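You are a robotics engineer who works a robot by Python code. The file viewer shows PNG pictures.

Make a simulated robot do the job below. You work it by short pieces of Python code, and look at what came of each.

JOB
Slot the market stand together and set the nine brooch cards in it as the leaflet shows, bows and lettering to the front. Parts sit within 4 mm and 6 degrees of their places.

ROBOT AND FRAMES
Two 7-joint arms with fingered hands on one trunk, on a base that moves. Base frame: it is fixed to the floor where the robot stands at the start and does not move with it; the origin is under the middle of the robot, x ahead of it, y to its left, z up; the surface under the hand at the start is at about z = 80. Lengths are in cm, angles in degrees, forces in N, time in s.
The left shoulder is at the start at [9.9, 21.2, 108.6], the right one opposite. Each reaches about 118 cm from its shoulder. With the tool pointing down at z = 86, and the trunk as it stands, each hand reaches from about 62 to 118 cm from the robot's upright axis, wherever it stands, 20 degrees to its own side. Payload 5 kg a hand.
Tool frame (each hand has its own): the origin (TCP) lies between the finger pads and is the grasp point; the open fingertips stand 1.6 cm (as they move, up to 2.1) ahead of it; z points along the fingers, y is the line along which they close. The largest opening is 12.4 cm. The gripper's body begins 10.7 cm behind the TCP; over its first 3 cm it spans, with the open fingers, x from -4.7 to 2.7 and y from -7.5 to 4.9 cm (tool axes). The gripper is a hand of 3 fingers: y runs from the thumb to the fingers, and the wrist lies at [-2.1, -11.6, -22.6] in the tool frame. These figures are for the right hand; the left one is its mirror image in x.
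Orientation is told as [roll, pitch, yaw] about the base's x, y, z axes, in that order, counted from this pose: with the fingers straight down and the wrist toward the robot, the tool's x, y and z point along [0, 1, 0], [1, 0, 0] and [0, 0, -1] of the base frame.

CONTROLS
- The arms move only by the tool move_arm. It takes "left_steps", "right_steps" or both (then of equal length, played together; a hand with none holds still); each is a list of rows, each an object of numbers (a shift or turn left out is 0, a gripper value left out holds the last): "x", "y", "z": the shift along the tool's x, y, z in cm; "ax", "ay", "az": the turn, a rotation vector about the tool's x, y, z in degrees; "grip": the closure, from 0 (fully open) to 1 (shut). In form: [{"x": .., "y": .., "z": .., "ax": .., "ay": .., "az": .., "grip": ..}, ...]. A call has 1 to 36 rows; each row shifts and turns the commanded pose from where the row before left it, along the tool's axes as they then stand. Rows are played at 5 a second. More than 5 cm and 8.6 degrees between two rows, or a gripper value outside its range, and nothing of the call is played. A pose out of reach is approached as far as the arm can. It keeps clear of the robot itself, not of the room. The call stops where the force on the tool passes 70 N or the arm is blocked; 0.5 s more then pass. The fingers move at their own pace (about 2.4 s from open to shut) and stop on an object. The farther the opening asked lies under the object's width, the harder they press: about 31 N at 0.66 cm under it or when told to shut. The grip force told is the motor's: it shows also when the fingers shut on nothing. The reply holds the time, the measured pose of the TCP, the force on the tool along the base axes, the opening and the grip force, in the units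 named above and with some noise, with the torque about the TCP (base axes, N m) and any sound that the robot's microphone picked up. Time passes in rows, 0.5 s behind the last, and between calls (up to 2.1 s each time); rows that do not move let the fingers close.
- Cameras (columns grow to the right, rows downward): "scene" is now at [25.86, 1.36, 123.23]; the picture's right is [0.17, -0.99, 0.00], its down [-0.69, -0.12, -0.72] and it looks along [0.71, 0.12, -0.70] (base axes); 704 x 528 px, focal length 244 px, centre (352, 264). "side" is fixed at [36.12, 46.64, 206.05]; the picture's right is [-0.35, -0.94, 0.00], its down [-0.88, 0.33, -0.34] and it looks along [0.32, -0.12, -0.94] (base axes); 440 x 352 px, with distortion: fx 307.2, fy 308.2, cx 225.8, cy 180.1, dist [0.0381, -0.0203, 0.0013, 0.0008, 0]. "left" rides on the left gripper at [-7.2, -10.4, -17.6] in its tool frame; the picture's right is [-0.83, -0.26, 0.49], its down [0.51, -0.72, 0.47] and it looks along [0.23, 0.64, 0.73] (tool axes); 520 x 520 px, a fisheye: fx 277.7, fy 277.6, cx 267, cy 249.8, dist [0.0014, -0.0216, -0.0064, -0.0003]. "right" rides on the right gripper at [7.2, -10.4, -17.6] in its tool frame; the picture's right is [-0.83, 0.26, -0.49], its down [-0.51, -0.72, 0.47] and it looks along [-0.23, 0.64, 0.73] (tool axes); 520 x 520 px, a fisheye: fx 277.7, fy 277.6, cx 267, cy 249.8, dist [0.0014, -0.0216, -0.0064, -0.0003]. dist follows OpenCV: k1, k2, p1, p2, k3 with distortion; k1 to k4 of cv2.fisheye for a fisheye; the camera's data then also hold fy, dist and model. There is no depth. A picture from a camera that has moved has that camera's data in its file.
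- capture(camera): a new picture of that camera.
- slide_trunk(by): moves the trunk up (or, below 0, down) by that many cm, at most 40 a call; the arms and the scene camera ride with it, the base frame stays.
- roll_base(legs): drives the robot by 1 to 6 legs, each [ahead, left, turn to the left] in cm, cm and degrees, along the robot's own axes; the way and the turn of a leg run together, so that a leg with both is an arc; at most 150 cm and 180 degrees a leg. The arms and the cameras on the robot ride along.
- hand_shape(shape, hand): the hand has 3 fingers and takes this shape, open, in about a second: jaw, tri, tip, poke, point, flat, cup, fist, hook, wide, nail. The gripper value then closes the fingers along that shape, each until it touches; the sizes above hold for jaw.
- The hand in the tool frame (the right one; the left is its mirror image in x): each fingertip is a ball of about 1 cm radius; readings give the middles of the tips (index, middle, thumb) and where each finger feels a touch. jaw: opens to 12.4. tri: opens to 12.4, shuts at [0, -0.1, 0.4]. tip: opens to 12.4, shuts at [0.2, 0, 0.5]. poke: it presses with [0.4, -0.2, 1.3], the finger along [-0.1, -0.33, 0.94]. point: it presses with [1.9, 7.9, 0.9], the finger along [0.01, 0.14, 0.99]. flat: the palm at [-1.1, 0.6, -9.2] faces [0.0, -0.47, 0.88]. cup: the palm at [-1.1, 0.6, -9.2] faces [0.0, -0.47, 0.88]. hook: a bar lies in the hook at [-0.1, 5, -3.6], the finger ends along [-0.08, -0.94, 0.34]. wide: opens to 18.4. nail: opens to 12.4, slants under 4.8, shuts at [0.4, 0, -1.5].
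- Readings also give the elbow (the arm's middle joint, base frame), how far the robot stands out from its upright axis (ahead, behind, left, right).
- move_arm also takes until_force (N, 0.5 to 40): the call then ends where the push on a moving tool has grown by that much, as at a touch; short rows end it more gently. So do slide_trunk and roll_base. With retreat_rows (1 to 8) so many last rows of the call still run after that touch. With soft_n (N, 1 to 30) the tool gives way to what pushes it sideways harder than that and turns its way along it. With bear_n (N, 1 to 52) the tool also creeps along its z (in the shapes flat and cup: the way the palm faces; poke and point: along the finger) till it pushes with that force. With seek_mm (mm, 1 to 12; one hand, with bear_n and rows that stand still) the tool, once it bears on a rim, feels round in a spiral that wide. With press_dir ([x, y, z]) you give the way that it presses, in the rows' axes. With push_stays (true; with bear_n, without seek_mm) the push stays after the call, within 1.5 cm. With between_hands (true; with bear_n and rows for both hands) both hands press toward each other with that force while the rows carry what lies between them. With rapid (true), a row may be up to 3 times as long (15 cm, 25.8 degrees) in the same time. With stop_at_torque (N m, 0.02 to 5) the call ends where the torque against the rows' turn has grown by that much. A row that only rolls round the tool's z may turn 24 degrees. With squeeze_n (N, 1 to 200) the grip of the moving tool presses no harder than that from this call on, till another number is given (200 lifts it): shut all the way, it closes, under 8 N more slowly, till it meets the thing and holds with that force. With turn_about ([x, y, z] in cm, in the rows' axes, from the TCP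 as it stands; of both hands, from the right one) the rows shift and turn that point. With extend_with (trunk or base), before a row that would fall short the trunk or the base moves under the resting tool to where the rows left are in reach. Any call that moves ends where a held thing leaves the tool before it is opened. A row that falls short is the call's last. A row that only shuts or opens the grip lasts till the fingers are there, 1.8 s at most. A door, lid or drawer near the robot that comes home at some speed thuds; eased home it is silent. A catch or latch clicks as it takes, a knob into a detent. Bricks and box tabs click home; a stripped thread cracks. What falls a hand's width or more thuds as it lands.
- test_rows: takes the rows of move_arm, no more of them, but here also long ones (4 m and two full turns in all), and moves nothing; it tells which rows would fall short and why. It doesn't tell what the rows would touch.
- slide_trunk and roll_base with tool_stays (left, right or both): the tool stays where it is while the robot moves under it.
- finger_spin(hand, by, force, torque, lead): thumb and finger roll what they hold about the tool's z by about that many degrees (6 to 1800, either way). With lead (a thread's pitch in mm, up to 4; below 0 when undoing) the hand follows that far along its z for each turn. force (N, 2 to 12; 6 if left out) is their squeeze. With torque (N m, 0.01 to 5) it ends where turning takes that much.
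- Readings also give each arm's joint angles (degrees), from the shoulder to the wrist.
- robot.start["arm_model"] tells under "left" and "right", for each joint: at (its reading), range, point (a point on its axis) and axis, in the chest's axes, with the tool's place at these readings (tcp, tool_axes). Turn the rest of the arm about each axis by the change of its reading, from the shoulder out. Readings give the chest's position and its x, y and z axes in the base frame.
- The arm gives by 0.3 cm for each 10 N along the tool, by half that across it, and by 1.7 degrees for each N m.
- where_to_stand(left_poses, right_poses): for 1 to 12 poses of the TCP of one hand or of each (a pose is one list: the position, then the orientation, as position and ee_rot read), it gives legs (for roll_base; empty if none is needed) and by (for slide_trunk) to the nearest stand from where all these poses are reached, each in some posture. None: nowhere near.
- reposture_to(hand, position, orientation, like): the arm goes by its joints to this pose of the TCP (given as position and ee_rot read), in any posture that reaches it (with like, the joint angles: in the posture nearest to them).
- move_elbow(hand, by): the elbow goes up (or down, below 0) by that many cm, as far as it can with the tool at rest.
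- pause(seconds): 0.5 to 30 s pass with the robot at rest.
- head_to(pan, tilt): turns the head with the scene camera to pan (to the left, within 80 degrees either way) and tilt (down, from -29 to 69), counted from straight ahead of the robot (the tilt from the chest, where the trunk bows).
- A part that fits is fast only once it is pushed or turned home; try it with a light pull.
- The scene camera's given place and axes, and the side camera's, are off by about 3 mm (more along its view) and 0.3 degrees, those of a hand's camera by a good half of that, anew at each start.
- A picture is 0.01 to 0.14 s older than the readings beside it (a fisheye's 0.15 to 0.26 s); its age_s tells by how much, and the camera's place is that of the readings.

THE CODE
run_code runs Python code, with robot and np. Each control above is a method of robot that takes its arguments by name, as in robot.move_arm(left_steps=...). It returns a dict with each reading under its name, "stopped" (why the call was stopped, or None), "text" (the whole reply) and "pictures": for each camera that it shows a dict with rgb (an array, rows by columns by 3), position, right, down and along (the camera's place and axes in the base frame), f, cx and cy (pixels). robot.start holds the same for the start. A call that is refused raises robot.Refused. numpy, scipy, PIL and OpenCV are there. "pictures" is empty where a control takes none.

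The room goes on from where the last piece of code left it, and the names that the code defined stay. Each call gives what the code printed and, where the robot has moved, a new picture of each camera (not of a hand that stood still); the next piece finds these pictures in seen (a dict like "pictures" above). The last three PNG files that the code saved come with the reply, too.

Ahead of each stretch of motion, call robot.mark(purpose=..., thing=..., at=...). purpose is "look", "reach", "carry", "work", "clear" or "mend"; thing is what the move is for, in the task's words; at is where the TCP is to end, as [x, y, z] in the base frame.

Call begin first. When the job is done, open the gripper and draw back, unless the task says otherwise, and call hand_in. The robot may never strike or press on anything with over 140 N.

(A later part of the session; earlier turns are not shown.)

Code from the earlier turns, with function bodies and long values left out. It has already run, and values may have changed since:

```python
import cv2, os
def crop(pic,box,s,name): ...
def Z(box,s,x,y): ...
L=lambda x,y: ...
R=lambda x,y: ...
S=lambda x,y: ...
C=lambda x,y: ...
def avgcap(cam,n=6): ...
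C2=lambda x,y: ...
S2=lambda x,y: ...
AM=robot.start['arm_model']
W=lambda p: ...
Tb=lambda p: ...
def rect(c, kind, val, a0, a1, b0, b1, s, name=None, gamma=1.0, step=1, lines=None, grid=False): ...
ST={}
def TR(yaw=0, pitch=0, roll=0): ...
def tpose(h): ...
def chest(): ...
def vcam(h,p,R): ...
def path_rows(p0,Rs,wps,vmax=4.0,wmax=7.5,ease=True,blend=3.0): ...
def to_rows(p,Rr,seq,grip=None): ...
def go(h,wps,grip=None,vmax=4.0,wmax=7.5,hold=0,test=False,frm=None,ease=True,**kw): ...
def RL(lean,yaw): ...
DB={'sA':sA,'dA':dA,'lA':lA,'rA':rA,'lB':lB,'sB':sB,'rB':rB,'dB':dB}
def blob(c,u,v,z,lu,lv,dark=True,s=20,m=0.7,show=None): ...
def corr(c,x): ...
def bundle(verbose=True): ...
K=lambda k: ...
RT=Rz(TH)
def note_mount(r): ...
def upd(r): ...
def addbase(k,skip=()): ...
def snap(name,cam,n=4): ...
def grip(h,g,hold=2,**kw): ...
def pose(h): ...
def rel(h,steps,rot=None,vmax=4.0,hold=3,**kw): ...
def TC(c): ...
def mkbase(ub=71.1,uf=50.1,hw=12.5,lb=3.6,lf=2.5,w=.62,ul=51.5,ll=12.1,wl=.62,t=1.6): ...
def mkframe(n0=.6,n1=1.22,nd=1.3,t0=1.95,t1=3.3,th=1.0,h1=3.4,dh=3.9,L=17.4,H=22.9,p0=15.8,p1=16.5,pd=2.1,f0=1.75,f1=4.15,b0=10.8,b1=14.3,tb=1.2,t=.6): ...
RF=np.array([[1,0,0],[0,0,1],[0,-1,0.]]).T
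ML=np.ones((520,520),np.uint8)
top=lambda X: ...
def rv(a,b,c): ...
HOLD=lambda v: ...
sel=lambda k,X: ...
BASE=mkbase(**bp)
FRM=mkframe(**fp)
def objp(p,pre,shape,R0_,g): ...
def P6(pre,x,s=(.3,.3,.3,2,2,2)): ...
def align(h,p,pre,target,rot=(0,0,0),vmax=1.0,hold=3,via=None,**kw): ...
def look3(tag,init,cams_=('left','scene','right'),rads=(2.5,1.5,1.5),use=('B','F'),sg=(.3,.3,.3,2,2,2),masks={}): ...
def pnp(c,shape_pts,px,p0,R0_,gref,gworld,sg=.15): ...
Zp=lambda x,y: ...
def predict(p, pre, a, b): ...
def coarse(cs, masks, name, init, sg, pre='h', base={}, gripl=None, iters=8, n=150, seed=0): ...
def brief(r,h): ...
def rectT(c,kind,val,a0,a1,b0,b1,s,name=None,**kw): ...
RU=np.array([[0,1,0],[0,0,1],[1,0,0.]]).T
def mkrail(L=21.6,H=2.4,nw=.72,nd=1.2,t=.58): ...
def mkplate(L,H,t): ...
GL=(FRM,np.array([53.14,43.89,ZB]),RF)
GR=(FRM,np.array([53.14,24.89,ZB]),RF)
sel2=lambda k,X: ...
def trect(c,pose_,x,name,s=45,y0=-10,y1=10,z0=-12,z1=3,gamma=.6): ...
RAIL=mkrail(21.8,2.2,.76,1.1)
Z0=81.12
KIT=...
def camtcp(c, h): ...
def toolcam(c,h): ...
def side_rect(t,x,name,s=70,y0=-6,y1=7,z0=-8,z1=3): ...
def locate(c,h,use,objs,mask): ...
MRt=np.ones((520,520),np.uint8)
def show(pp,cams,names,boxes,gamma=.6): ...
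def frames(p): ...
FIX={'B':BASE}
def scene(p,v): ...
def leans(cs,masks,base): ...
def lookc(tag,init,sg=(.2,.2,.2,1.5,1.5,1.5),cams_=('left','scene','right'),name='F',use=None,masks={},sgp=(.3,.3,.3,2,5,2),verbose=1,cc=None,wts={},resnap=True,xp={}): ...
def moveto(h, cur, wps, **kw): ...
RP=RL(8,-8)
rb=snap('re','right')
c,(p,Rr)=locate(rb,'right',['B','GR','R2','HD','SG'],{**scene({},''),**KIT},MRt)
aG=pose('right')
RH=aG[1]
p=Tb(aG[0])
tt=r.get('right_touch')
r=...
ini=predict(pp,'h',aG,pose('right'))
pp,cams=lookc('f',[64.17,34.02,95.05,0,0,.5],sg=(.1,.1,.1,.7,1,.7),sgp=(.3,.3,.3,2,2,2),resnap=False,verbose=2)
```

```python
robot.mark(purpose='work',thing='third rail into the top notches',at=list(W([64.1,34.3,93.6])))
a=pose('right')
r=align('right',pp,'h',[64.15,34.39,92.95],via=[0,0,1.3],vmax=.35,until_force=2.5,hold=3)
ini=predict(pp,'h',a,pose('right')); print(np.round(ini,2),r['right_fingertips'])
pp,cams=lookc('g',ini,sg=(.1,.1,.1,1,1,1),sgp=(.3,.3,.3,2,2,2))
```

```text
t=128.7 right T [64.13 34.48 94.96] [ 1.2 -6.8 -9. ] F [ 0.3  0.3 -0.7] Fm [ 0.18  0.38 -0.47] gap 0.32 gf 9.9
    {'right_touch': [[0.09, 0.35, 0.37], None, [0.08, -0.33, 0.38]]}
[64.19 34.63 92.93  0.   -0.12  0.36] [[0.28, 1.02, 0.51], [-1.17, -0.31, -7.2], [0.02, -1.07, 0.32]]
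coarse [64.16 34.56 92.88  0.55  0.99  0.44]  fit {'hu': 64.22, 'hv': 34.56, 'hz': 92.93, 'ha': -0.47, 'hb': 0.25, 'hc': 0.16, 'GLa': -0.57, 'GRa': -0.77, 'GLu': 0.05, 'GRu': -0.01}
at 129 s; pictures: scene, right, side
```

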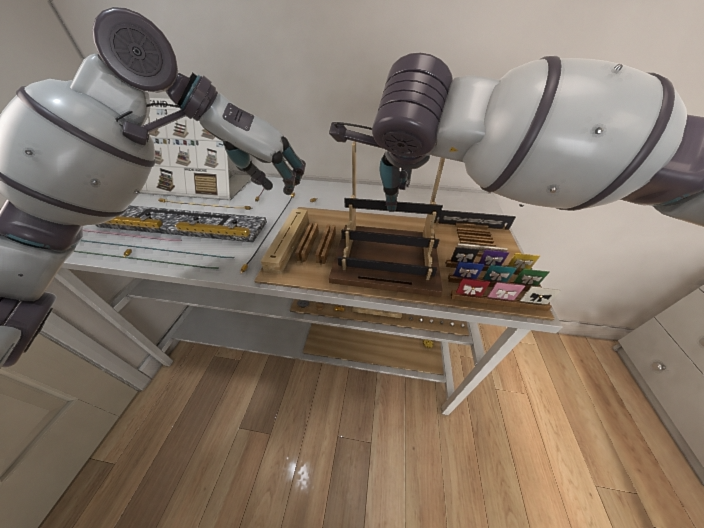

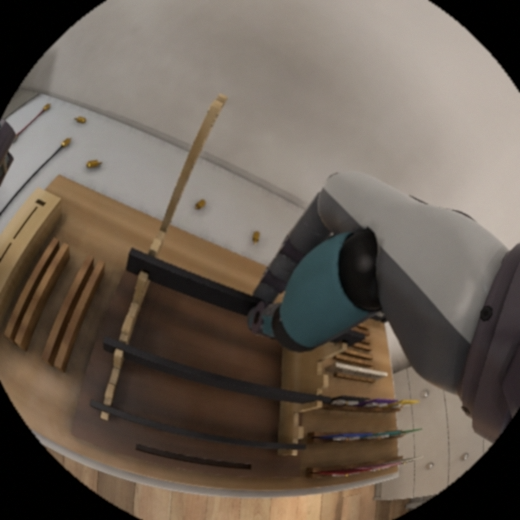

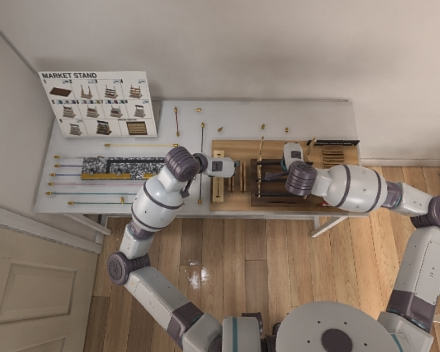

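```python
a=pose('right')
r=align('right',pp,'h',[64.15,34.41,91.15],via=[0,0,1.75],vmax=.25,until_force=2.5,hold=2)
ini=predict(pp,'h',a,pose('right')); print(np.round(ini,2),r['right_fingertips'])
pp,cams=lookc('h',ini,sg=(.1,.1,.1,1,1,1),sgp=(.3,.3,.3,2,2,2))
```

```text
t=131.4 right T [64.03 34.26 93.37] [ 1.7 -6.7 -9.1] F [ 0.8 -0.7  1.5] gap 0.32 gf 9.9 STOP stopped in row 11 (right hand): the force on the tool changed by as much as was asked; the commanded pose now 
    {'right_touch': [[0.17, 0.44, 0.39], None, [0.09, -0.21, 0.41]]}
[6.412e+01 3.436e+01 9.133e+01 3.000e-02 2.900e-01 1.200e-01] [[0.28, 1.02, 0.51], [-1.17, -0.31, -7.2], [0.06, -0.99, 0.35]]
coarse [64.26 34.35 91.48 -0.91  3.91  0.4 ]  fit {'hu': 64.1, 'hv': 34.45, 'hz': 91.49, 'ha': 0.05, 'hb': 1.08, 'hc': -0.03, 'GLa': -0.01, 'GRa': -0.25, 'GLu': 0.03, 'GRu': 0.01}
at 131 s; pictures: scene, right, side
```

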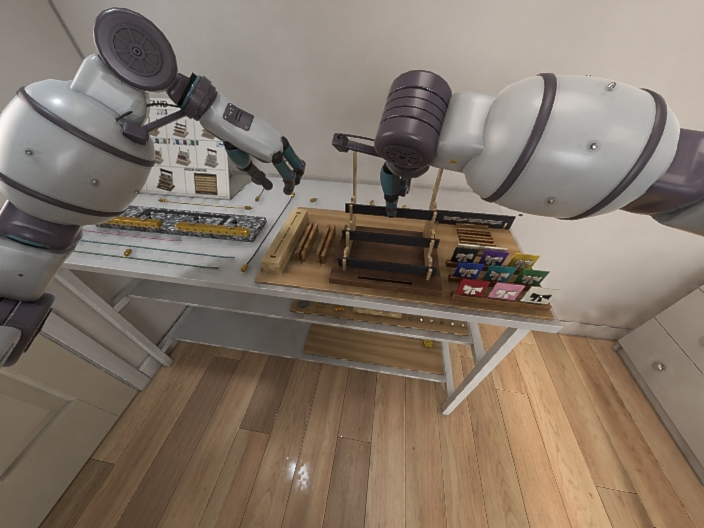

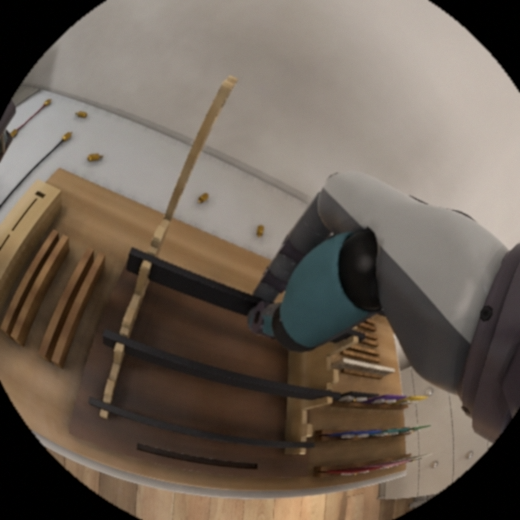

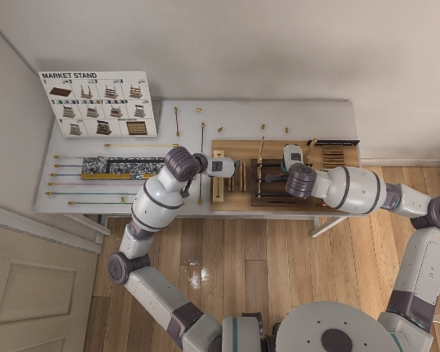

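```python
robot.mark(purpose='clear',thing='third rail',at=list(W([58,7,96])))
r=grip('right',0.9,hold=0)
FIX['RA2']=(RAIL,np.array([64.125,34.39,91.53]),RU); KIT.pop('R2')
r=go('right',[([63.6,34.2,97.3],pose('right')[1]),([61.5,30,98.8],RP),([59.5,20,98.5],RL(7,5)),([58,7,96],RL(7,22))],vmax=3.5,hold=2)
zoom(DB['rb'],(0,140,110,300),6,'a.png',20,.8)
zoom(DB['lT'],(285,250,470,410),5,'b.png',20,.8)
zoom(DB['lA'],(260,170,310,300),7,'c.png',20,.8)
```

```text
t=132.9 right T [64.03 34.26 93.32] [ 1.7 -6.7 -9.1] F [0.  0.  0.7] Fm [ 0.07 -0.09  0.38] gap 1.25 gf 0.1
   tips [[0.28, 1.48, 0.57], [-1.19, -0.41, -6.13], [-0.09, -1.6, 0.37]] {}
t=135.6 right T [57.91  7.2  96.09] [-2.6 -6.5 22.1] F [-1.2  0.7 -0.3] Fm [-0.41 -0.   -0.53] gap 1.26 gf 0.1
at 136 s; pictures: scene, right, side, a.png, b.png, c.png
```

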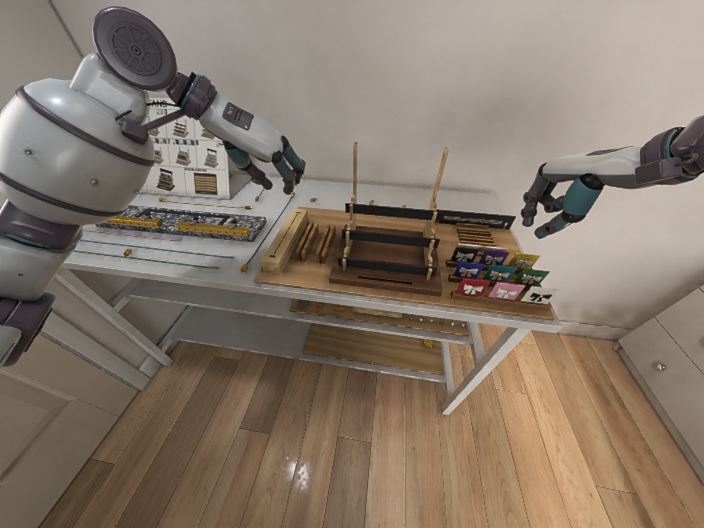

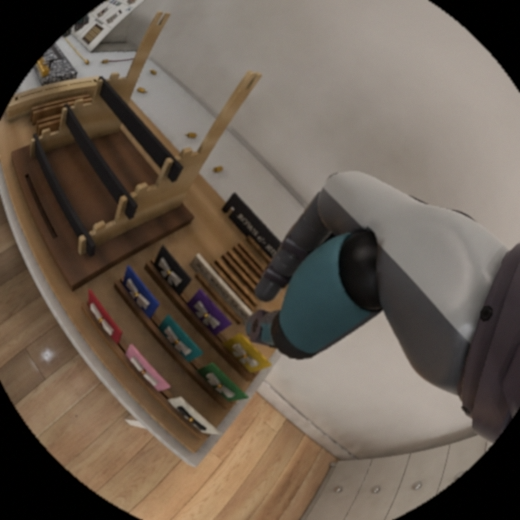

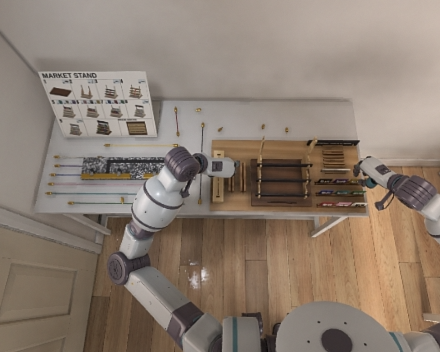

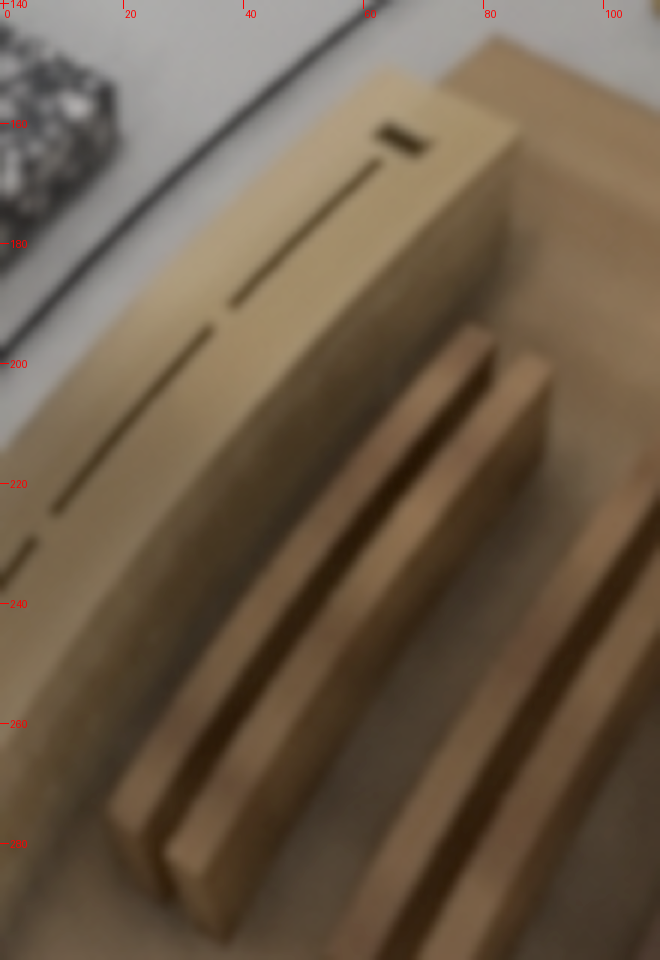

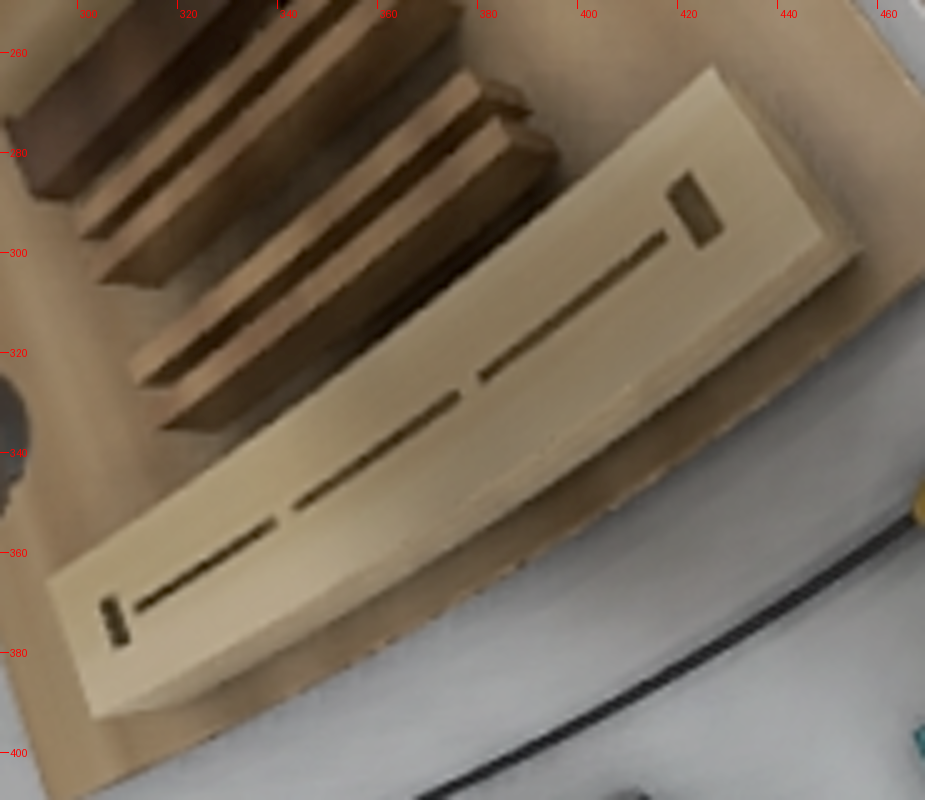

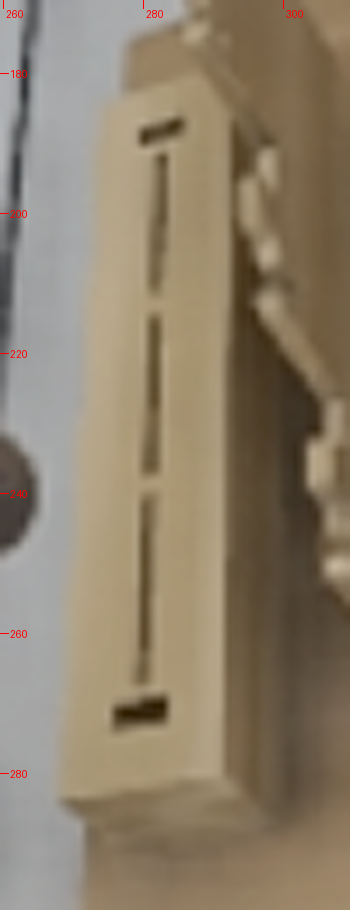

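```python
def mkshelf(L=23.0,Wd=4.4,T=1.2,sl=1.5,sw=.72,cl=5.45,cw=.3,cd=6.0,co=0):
    # local a = depth (front to back), b = length, thickness up
    return Lazy(rectl(0,0,Wd,L),T,[rectl(0,s*9.5,sl,sw) for s in(1,-1)]+[rectl(co,s*cd,cw,cl) for s in(1,0,-1)])
sp0=dict(L=23.0,Wd=4.4,sl=1.5,sw=.72,cl=5.45,cw=.3,cd=6.0,co=0)
def scene2(p,v):
    S_=mkshelf(T=1.2,**{k:p[k] for k in sp0}); Q=Rz(90+p['yaw'])
    o={'B':BASE,'S':(S_,np.array([p['u'],p['v'],p['z']-.6]),Q),'S2':(Lazy(rectl(0,0,4.3,22.9),2.4),np.array([p['u'],p['v'],p['z']-2.4]),Q)}
    if v!='lA': o['GR']=GR
    if v in('lT','rb','rY'): o['GL']=GL
    if v in('lA','lE'): o['F1']=(FRM,np.array([55.18,55.4,82.4]),RF); o['F2']=(FRM,np.array([55.18,50.4,82.4]),RF); o.pop('GR',0)
    if v=='lO': o['F1']=(FRM,np.array([55.18,55.4,82.4]),RF)
    return o
par={k:(v,.15) for k,v in sp0.items()}; par.update(u=(62.45,.3),v=(60.9,.3),z=(84.7,.3),yaw=(0,.5))
sel3=lambda k,X:(X[:,2]>82.6) if k=='B' else ((X[:,2]>84.3) if k=='S' else np.ones(len(X),bool))
views={'lA':dict(c=TC(DB['lA']),mask=ML,use=['B','S','F1'],sel=sel3),'lE':dict(c=TC(DB['lE']),mask=ML,use=['B','S','F1'],sel=sel3),'lO':dict(c=TC(DB['lO']),mask=ML,use=['B','S','F1','GR'],sel=sel3),'lT':dict(c=TC(DB['lT']),mask=ML,use=['B','S','GL'],sel=sel3),'rY':dict(c=TC(DB['rY']),mask=MRt,use=['B','S','GL'],sel=sel3)}
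ps,cs=solve(views,par,scene2,rads=(3,2,1.5))
o=scene2(ps,'lT'); draw(cs['lT'],[o['S']],(285,250,470,410),5,'a.png',ML,.8,list(o.values()))
ri=snap('ri','right'); si=snap('si','scene'); li=snap('li','left')
def scene3(p,v):
    o={'B':BASE,'GR':GR,'SG':KIT['SG'],'HD':KIT['HD']} if v!='sA' and v!='rA' else {'B':BASE,'SG':KIT['SG'],'HD':KIT['HD']}
    C_=mkplate(p['Lc'],p['Hc'],.2)
    for i in range(3):
        o['k%d'%i]=(mkplate(19.6,.7,1.4),np.array([p['uc']+5*i,p['vc'],Z0]),RU)
        for j in range(3): o['C%d%d'%(i,j)]=(C_,np.array([p['uc']+p['du']*i,p['vc']+p['dc']*(1-j),Z0]),RU)
    if v=='lI': o.pop('GR'); o['F']=(FRM,np.array([53.5,25.2,85.2]),RF)
    return o
par=dict(Lc=(5.3,.2),Hc=(5.6,.4),uc=(50.75,.3),du=(5,.05),vc=(10.0,.3),dc=(6.5,.1))
use=['B','HD','SG']+['C%d%d'%(i,j) for i in range(3) for j in range(3)]
views={'ri':dict(c=TC(ri),mask=MRt,use=use+['GR'],sel=sel2),'sA':dict(c=TC(DB['sA']),use=use,sel=sel2,rs=.7,sig=(.2,.2)),'lI':dict(c=TC(DB['lI']),mask=ML,use=use,sel=sel2),'re':dict(c=TC(DB['re']),mask=MRt,use=use+['GR'],sel=sel2)}
pc,cs=solve(views,par,scene3,rads=(4,2.5,1.5),verbose=False); print({k:round(v,2) for k,v in pc.items()})
o=scene3(pc,'ri'); draw(cs['ri'],[o[k] for k in use],(70,220,290,450),5,'b.png',MRt,.7,list(o.values()))
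```

```text
L=23.05(0.03) Wd=4.42(0.01) sl=1.50(0.04) sw=0.70(0.02) cl=5.39(0.03) cw=0.32(0.01) cd=6.00(0.02) co=-0.00(0.01) u=62.66(0.01) v=60.92(0.01) z=84.54(0.01) yaw=0.04(0.03)
   lA [ 0.02  0.16 -0.09 -0.21 -0.02 -0.05]
   lE [ 0.06  0.02  0.09  0.09  0.16 -0.08]
   lO [ 0.1   0.13 -0.03  0.01  0.11 -0.25]
   lT [ 0.08  0.    0.02 -0.01 -0.01 -0.08]
   rY [ 0.02  0.04  0.06 -0.04 -0.08 -0.  ]
   {'lA:B': '514/0.12', 'lA:S': '288/0.25', 'lA:F1': '427/0.25', 'lE:B': '512/0.13', 'lE:S': '360/0.12', 'lE:F1': '475/0.13', 'lO:B': '450/0.13', 'lO:S': '322/0.12', 'lO:F1': '332/0.25', 'lO:GR': '479/0.27', 'lT:B': '350/0.13', 'lT:S': '351/0.12', 'lT:GL': '218/0.25', 'rY:B': '339/0.25', 'rY:S': '320/0.25', 'rY:GL': '415/0.37'}
{'Lc': np.float64(5.15), 'Hc': np.float64(5.81), 'uc': np.float64(50.6), 'du': np.float64(4.99), 'vc': np.float64(9.9), 'dc': np.float64(6.48)}
at 136 s; pictures: a.png, b.png
```

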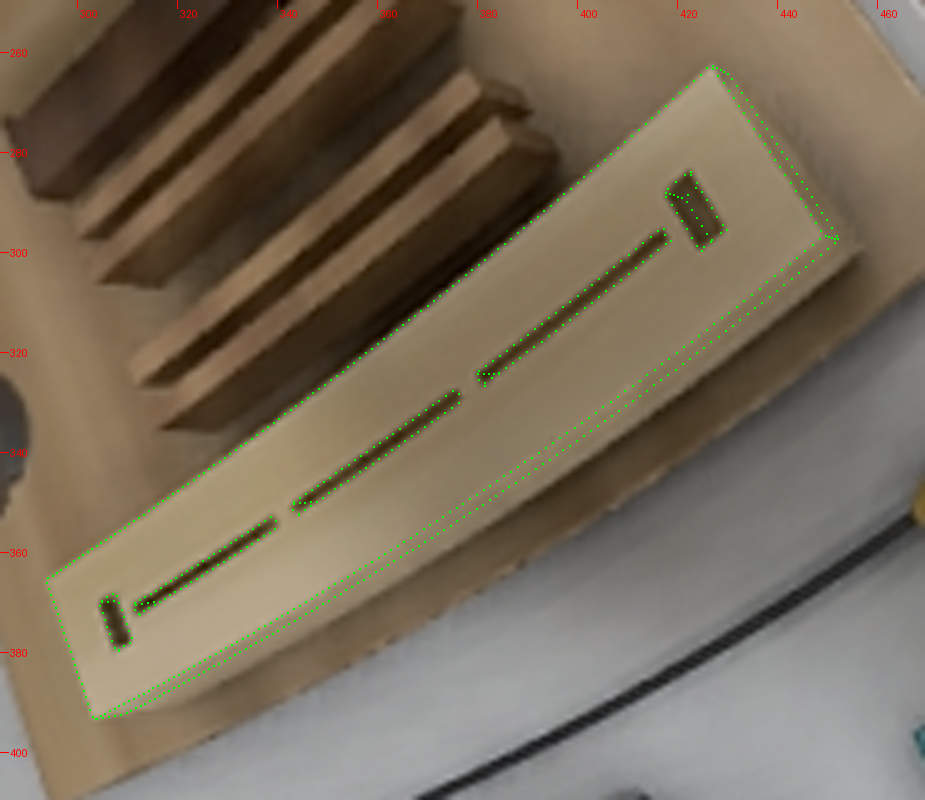

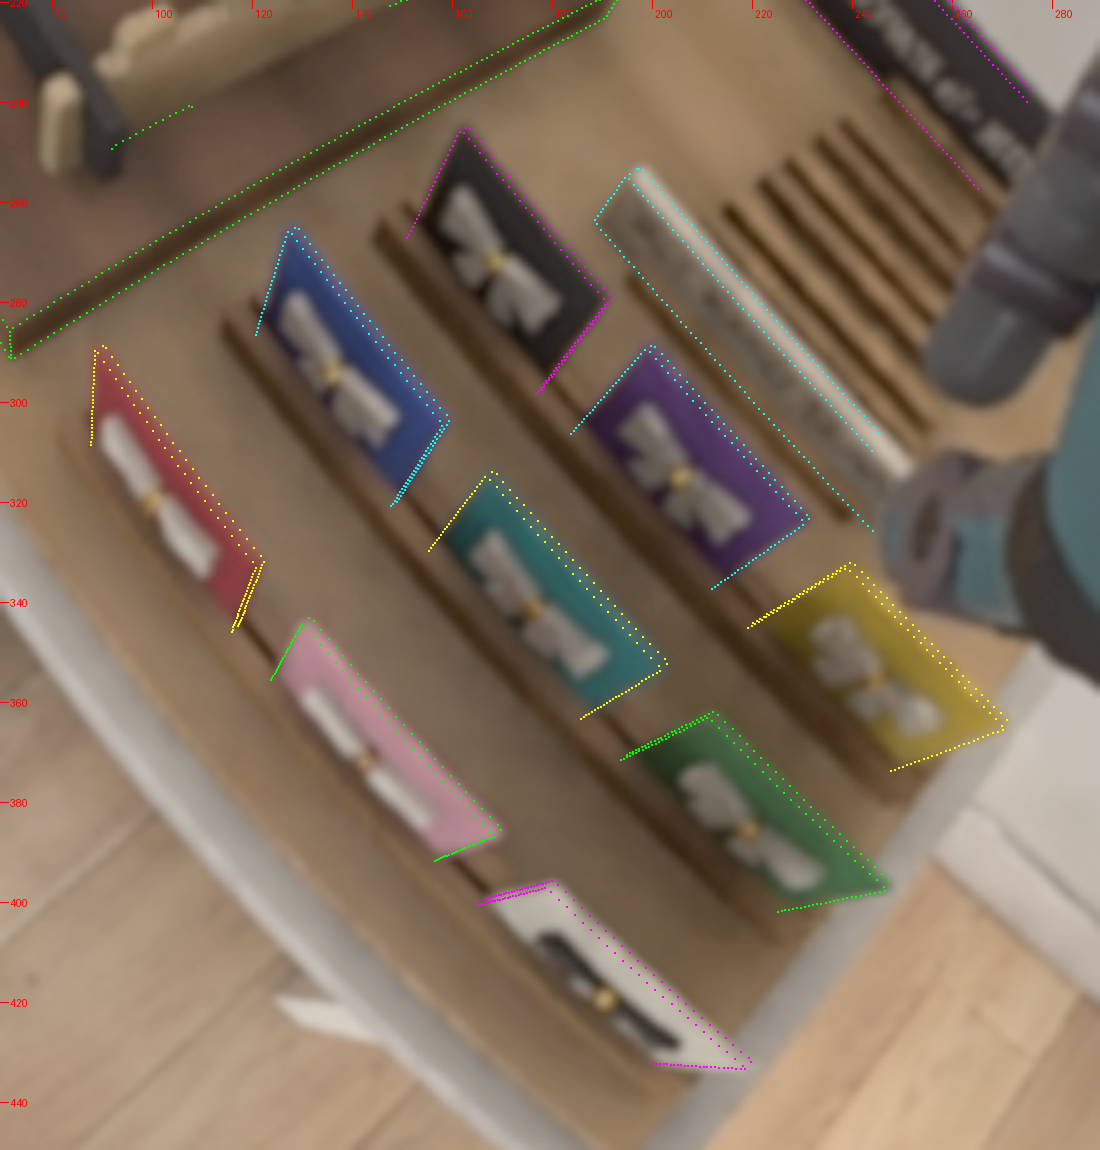

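```python
cp,cR=chest(); q0=np.array(ST['left_joint angles'])
for p_,R_ in(([62.66,60.92,84.3],RL(0,-90)),([62.66,60.92,82.2],RL(0,-90)),([56,60,93],RL(10,-60)),([50,45,93],RL(25,-10)),([55.2,34.4,87.6],RL(35,0)),([60.2,34.4,91.6],RL(35,0)),([65.7,34.4,95],RL(0,0))):
    q,e,mg=ik(AM['left'],cp,cR,W(p_),R_,q0); q0=q; ps_=[Tb(cp+cR@x).round(0) for x in fk(AM['left'],q,True)[2]]; print(p_,round(e,2),round(mg),q.round(0),ps_[3],ps_[5])
SHELF=mkshelf(23.02,4.41,1.18,1.5,.7,5.39,.32,6.0)
robot.mark(purpose='reach',thing='shelf',at=list(W([62.7,60.9,84.4])))
r=upd(robot.hand_shape(shape='tip',hand='left'))
RS=RL(0,-90)
r=go('left',[([62.3,60.8,92],RL(5,-90)),([62.75,60.92,87.2],RS)],grip=0.56,vmax=2.2,wmax=4,hold=4,squeeze_n=10); print(r['left_fingertips'])
lj=snap('lj','left')
MLt=np.ones((520,520),np.uint8)
cv2.fillPoly(MLt,[np.array([[0,235],[30,240],[70,208],[180,168],[215,180],[255,220],[283,260],[280,290],[262,295],[270,320],[298,335],[298,365],[270,378],[235,378],[200,355],[150,325],[80,400],[50,450],[0,400]])],0)
objs={**scene({},''),'S':(SHELF,np.array([62.66,60.92,84.54-.59]),Rz(90))}
c,(p,Rr)=locate(lj,'left',['B','S','GL','RA0','RA1'],objs,MLt); print(p.round(2),R2e(Rr).round(1))
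draw(c,[objs[k] for k in('S','GL','B')],(200,100,520,480),3,'a.png',MLt,.8,list(objs.values()))
```

```text
[62.66, 60.92, 84.3] 0.0 26 [ 93.  51. -43.  93. 101. -89. -55.] [27. 91. 93.] [ 65.  72. 107.]
[62.66, 60.92, 82.2] 0.0 31 [ 95.  54. -51.  93. 104. -84. -56.] [26. 92. 95.] [ 65.  72. 105.]
[56, 60, 93] 0.0 24 [ 94.  69. -44. 120.  90. -66. -17.] [ 17.  99. 101.] [ 48.  71. 115.]
[50, 45, 93] 2.35 0 [ 90.  47. -49. 144.  26. -96.  58.] [28. 88. 90.] [ 33.  49. 110.]
[55.2, 34.4, 87.6] 0.01 7 [ 79.  29. -58. 137. -12. -99.  60.] [29. 75. 78.] [33. 37. 99.]
[60.2, 34.4, 91.6] 0.0 12 [ 80.  25. -50. 132.  -8. -97.  54.] [31. 72. 78.] [ 38.  37. 103.]
[65.7, 34.4, 95] 0.0 15 [ 113.   29.  -63.  109.   49. -100.   66.] [ 41.  75. 101.] [ 54.  37. 118.]
t=140.0 left T [62.73 60.95 87.12] [  0.1   0.2 -90.1] F [-0.6 -0.8  0.3] Fm [ 0.01 -0.16 -0.08] gap 5.34 gf 0.0
[[-0.03, 3.75, 0.45], [1.31, -0.44, -5.72], [0.0, -3.84, 0.35]]
[62.74 60.98 87.06] [  0.    0.2 -90.3]
at 140 s; pictures: scene, left, side, a.png
```

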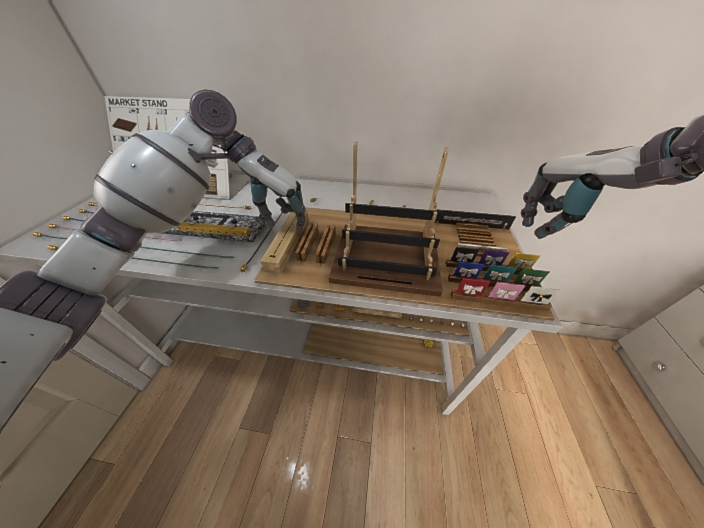

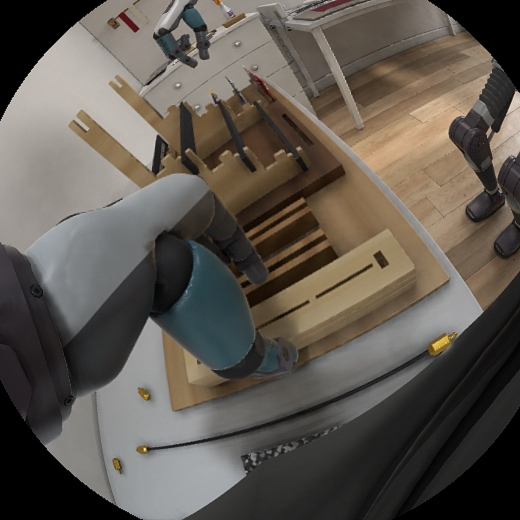

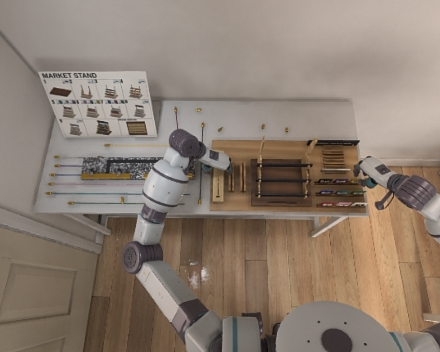

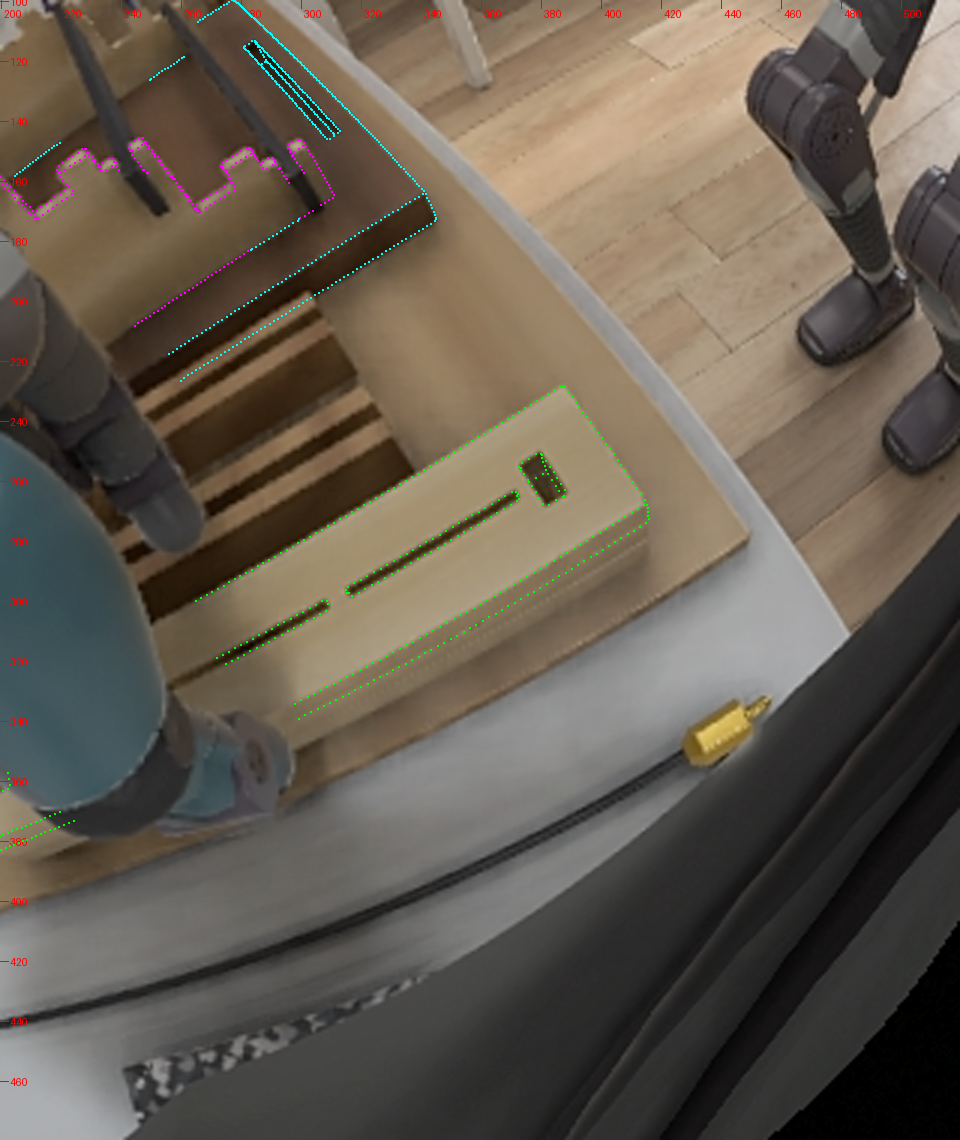

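```python
r=moveto('left',(p,Rr),[([62.68,60.88,84.4],RS)],vmax=.8,hold=0,until_force=3)
r=grip('left',1.0,hold=1,squeeze_n=12)
aG=pose('left')
robot.mark(purpose='carry',thing='shelf',at=list(W([55.2,34.4,87.7])))
r=rel('left',[[0,0,1],[0,0,5]],vmax=1.3,hold=2); print(r['left_fingertips'])
lk=snap('lk','left')
zoom(lk,(130,180,470,460),3.3,'a.png',20,.8)
```

```text
t=142.0 left T [62.61 60.96 84.57] [  0.   -0.4 -89.7] F [-1.4  1.6  1.5] gap 5.05 gf 0.1 STOP stopped in row 5 (left hand): the force on the tool changed by as much as was asked; the commanded pose now li
    {'left_touch': [[-0.4, 4.48, 0.95], None, None]}
t=143.6 left T [62.72 60.93 84.52] [  0.2  -0.3 -89.7] F [-0.5  0.5 -0.5] Fm [-0.23  0.52  0.26] gap 4.11 gf 11.9
    {'left_touch': [[-0.1, 2.14, 0.47], None, [-0.01, -2.21, 0.25]]}
   tips [[-0.08, 2.86, 0.54], [1.28, -0.54, -6.52], [0.0, -3.18, 0.3]] {'left_touch': [[-0.1, 2.14, 0.47], None, [-0.01, -2.21, 0.25]]}
t=145.4 left T [62.77 60.93 89.77] [  0.1  -0.4 -89.7] F [ 1.2 -0.2  0.2] Fm [-0.12 -0.04 -0.42] gap 4.11 gf 11.6
    {'left_touch': [[-0.04, 2.19, 0.53], None, [0.04, -2.17, 0.32]]}
[[-0.08, 2.86, 0.54], [1.35, -0.29, -7.11], [0.0, -3.18, 0.3]]
at 145 s; pictures: scene, left, side, a.png
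```

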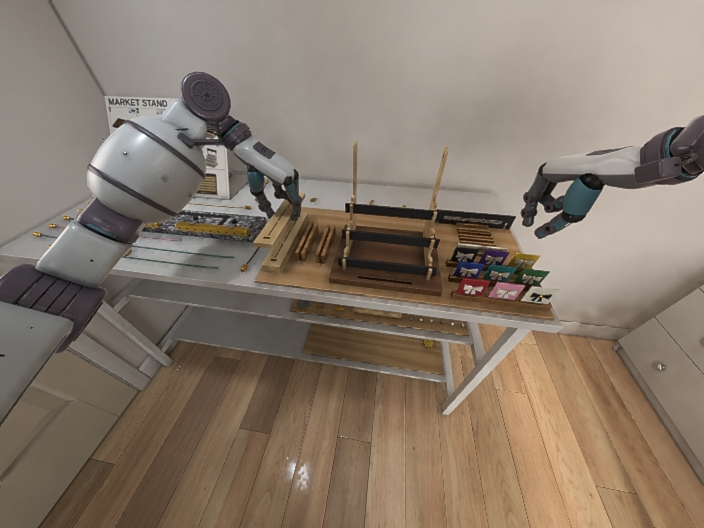

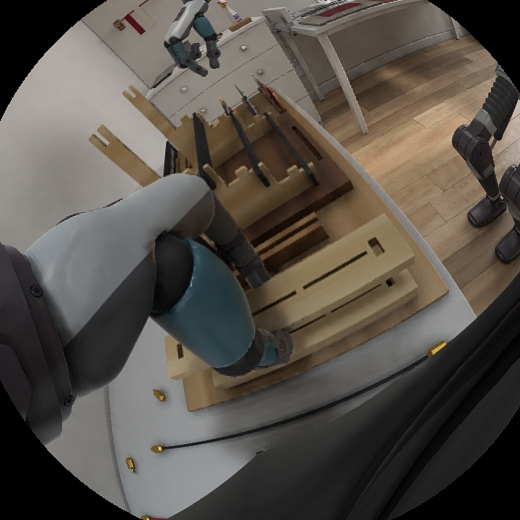

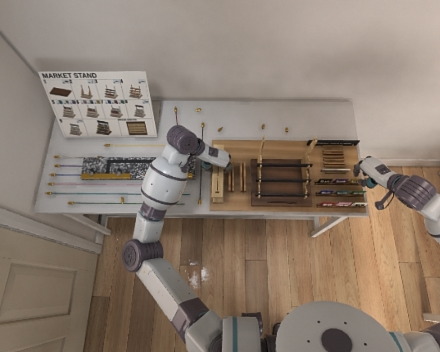

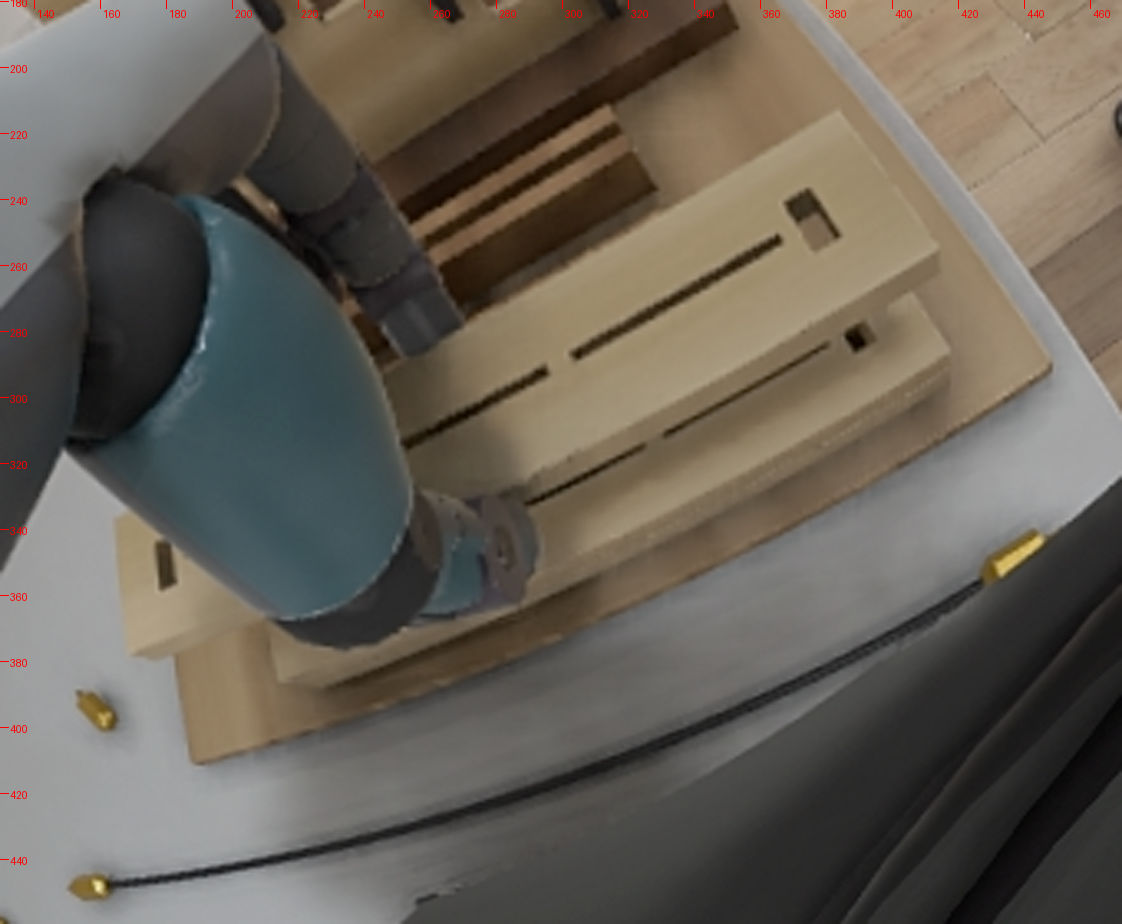

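```python
MLs=np.ones((520,520),np.uint8)
cv2.fillPoly(MLs,[np.array([[0,235],[30,240],[70,208],[180,168],[215,180],[245,230],[274,278],[256,291],[248,293],[258,325],[290,325],[297,345],[290,365],[262,372],[235,380],[205,370],[150,325],[80,400],[50,450],[0,400]])],0)
cv2.fillPoly(MLs,[np.array([[520,280],[400,380],[270,450],[190,520],[520,520]])],0)
def scene2(p,v):
    S_=mkshelf(23.02,4.41,p['T'],1.5,.7,5.39,.32,6.0)
    return {**scene({},''),'F':objp(p,'h',S_,Rz(90),[0,0,0]),'S':(S_,np.array([p['u'],p['v'],p['z']-p['T']/2]),Rz(90))}
par={**P6('h',[62.7,60.92,89.15,0,0,0],(.2,.08,.3,2,2,2)),'T':(1.18,.15),'u':(62.66,.1),'v':(60.92,.1),'z':(83.36,.2)}
p2,cs=solve({'l':dict(c=TC(lk),mask=MLs,use=['B','GL','RA0','RA1','F','S'],sel=sel2),'r':dict(c=TC(snap('rk','right')),mask=MRt,use=['B','GL','GR','RA0','RA1','F'],sel=sel2),'s':dict(c=TC(snap('sk','scene')),use=['B','GL','GR','RA0','RA1','F'],sel=sel2,rs=.7,w=.7)},par,scene2,rads=(4,2.5,1.5))
o=scene2(p2,''); draw(cs['l'],[o['F'],o['S']],(150,200,440,400),4,'a.png',MLs,.8,list(o.values()))
cp,cR=chest(); q0=np.array(ST['left_joint angles'])
for p_,R_ in(([53.7,60.92,89.8],RL(0,-90)),([54,60,92],RL(10,-45)),([54,55,92],RL(20,-10)),([54,48,92],RL(30,0)),([55.2,34.4,87.6],RL(35,0)),([60.2,34.4,91.6],RL(35,0)),([65.7,34.4,95],RL(0,0)),([62.66,60.92,82.2],RL(0,-90))):
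    q,e,mg=ik(AM['left'],cp-W([9,0,0]),cR,W(p_),R_,q0); q0=q; ps_=[Tb(cp-W([9,0,0])+cR@x).round(0) for x in fk(AM['left'],q,True)[2]]; print(p_,round(e,2),round(mg),q.round(0),ps_[3],ps_[5])
```

```text
hu=62.81(0.02) hv=60.97(0.02) hz=89.37(0.02) ha=0.04(0.28) hb=0.28(0.10) hc=-0.53(0.07) T=1.09(0.02) u=62.64(0.02) v=60.89(0.02) z=83.35(0.05)
   l [ 0.05  0.02  0.05  0.11  0.12 -0.13]
   r [-0.02  0.06  0.2  -0.07 -0.1  -0.03]
   s [-0.11  0.11  0.11 -0.05 -0.01 -0.06]
   {'l:B': '295/0.23', 'l:GL': '343/0.25', 'l:RA0': '256/0.26', 'l:RA1': '178/0.27', 'l:F': '279/0.14', 'l:S': '154/0.13', 'r:B': '323/0.12', 'r:GL': '362/0.36', 'r:GR': '388/0.26', 'r:RA0': '261/0.26', 'r:RA1': '262/0.24', 'r:F': '160/0.30', 's:B': '393/0.17', 's:GL': '323/0.18', 's:GR': '336/0.19', 's:RA0': '239/0.20', 's:RA1': '211/0.20', 's:F': '312/0.21'}
[53.7, 60.92, 89.8] 0.0 24 [ 98.  52. -45.  93. 104. -91. -52.] [19. 91. 96.] [ 56.  73. 112.]
[54, 60, 92] 0.0 30 [ 90.  61. -40. 114.  76. -69.  -3.] [12. 96. 96.] [ 44.  70. 113.]
[54, 55, 92] 0.0 16 [ 84.  55. -39. 128.  36. -78.  45.] [14. 93. 91.] [ 36.  59. 109.]
[54, 48, 92] 0.0 12 [ 85.  46. -47. 132.  13. -86.  60.] [18. 88. 87.] [ 33.  50. 106.]
[55.2, 34.4, 87.6] 0.0 18 [ 83.  29. -57. 126.  -7. -90.  61.] [23. 75. 81.] [33. 37. 99.]
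[60.2, 34.4, 91.6] 0.0 24 [ 88.  27. -53. 120.  -2. -87.  58.] [25. 74. 83.] [ 38.  37. 103.]
[65.7, 34.4, 95] 0.0 19 [112.  24. -60.  94.  45. -96.  56.] [ 34.  72. 100.] [ 54.  37. 118.]
[62.66, 60.92, 82.2] 0.0 24 [ 98.  42. -46.  75.  97. -91. -63.] [24. 85. 94.] [ 65.  73. 105.]
at 145 s; pictures: a.png
```

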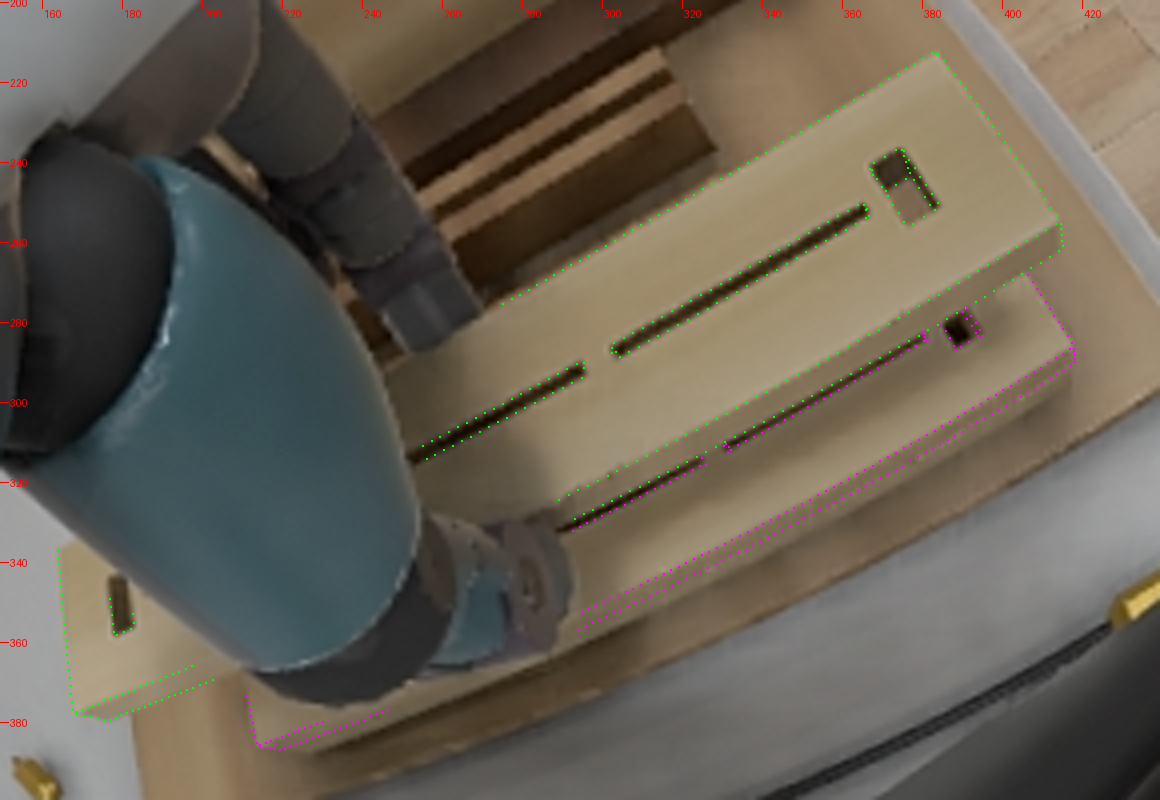

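```python
TS=1.12
SHELF=mkshelf(23.02,4.41,TS,1.5,.7,5.39,.32,6.0)
pS,RS_=camtcp(cs['l'],'left'); ob=o['F']
INH=((ob[1]-pS)@RS_,RS_.T@ob[2]); print('shelf in hand',INH[0].round(2),np.degrees(Rot.from_matrix(INH[1]@ (e2R([0,0,0]).T@Rz(180)).T).as_rotvec()).round(1))
r=upd(robot.roll_base(legs=[[-9,0,0]])); brief(r,'left'); print(r['robot x, y, heading'],tpose('right'))
def shelf_pose(tier,phi,lift=0,du=0):
    # centre and axes of a shelf whose front bottom edge rests on the step, tilted by phi
    Q=Ry(-phi); e=np.array([55.70+5*tier-2.205+du,34.39,85.78+4*tier+lift]); return e+Q@[2.205,0,TS/2],Q
def hand_for(c,Q,inh,Rsh=Rz(180)):
    Rh=Q@Rsh@inh[1].T; return c-Rh@inh[0],RT@Rh
c_,Q_=shelf_pose(0,33,1.3,-.2); pH,RH=hand_for(c_,Q_,INH); print(pH,R2e(RT.T@RH))
wps=[([54,60.5,91.5],RL(5,-65)),([54,58,92],RL(15,-25)),([54,52,92],RL(26,-3)),([54.2,40,91],RH),(pH+[-.2,1,.8],RH),(pH,RH)]
go('left',wps,vmax=3,wmax=7,test=True)
```

```text
shelf in hand [-0.01 -0.01  0.43] [ 0.2 -0.3  0.8]
t=147.2 left T [53.87 60.82 89.66] [  0.1  -0.3 -89.8] F [ 0.3 -0.2 -0.9] gap 4.11 gf 11.7
    {'left_touch': [[-0.14, 2.2, 0.48], None, [0.08, -2.19, 0.28]]}
[-6.56, 39.68, -22.2] (array([48.85,  7.12, 96.06]), array([-2.5, -6.4, 21.8]))
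[54.61195136 34.39437911 89.12062794] [ -0.22470322 -33.23116881   0.91049704]
21 every row is in reach
left fingertips at the last pose, as now bent (base frame): [[65.9, 10.8, 90.4], [60.0, 14.5, 95.0], [61.1, 12.7, 87.2]]
at 147 s; pictures: scene, right, left, side
```

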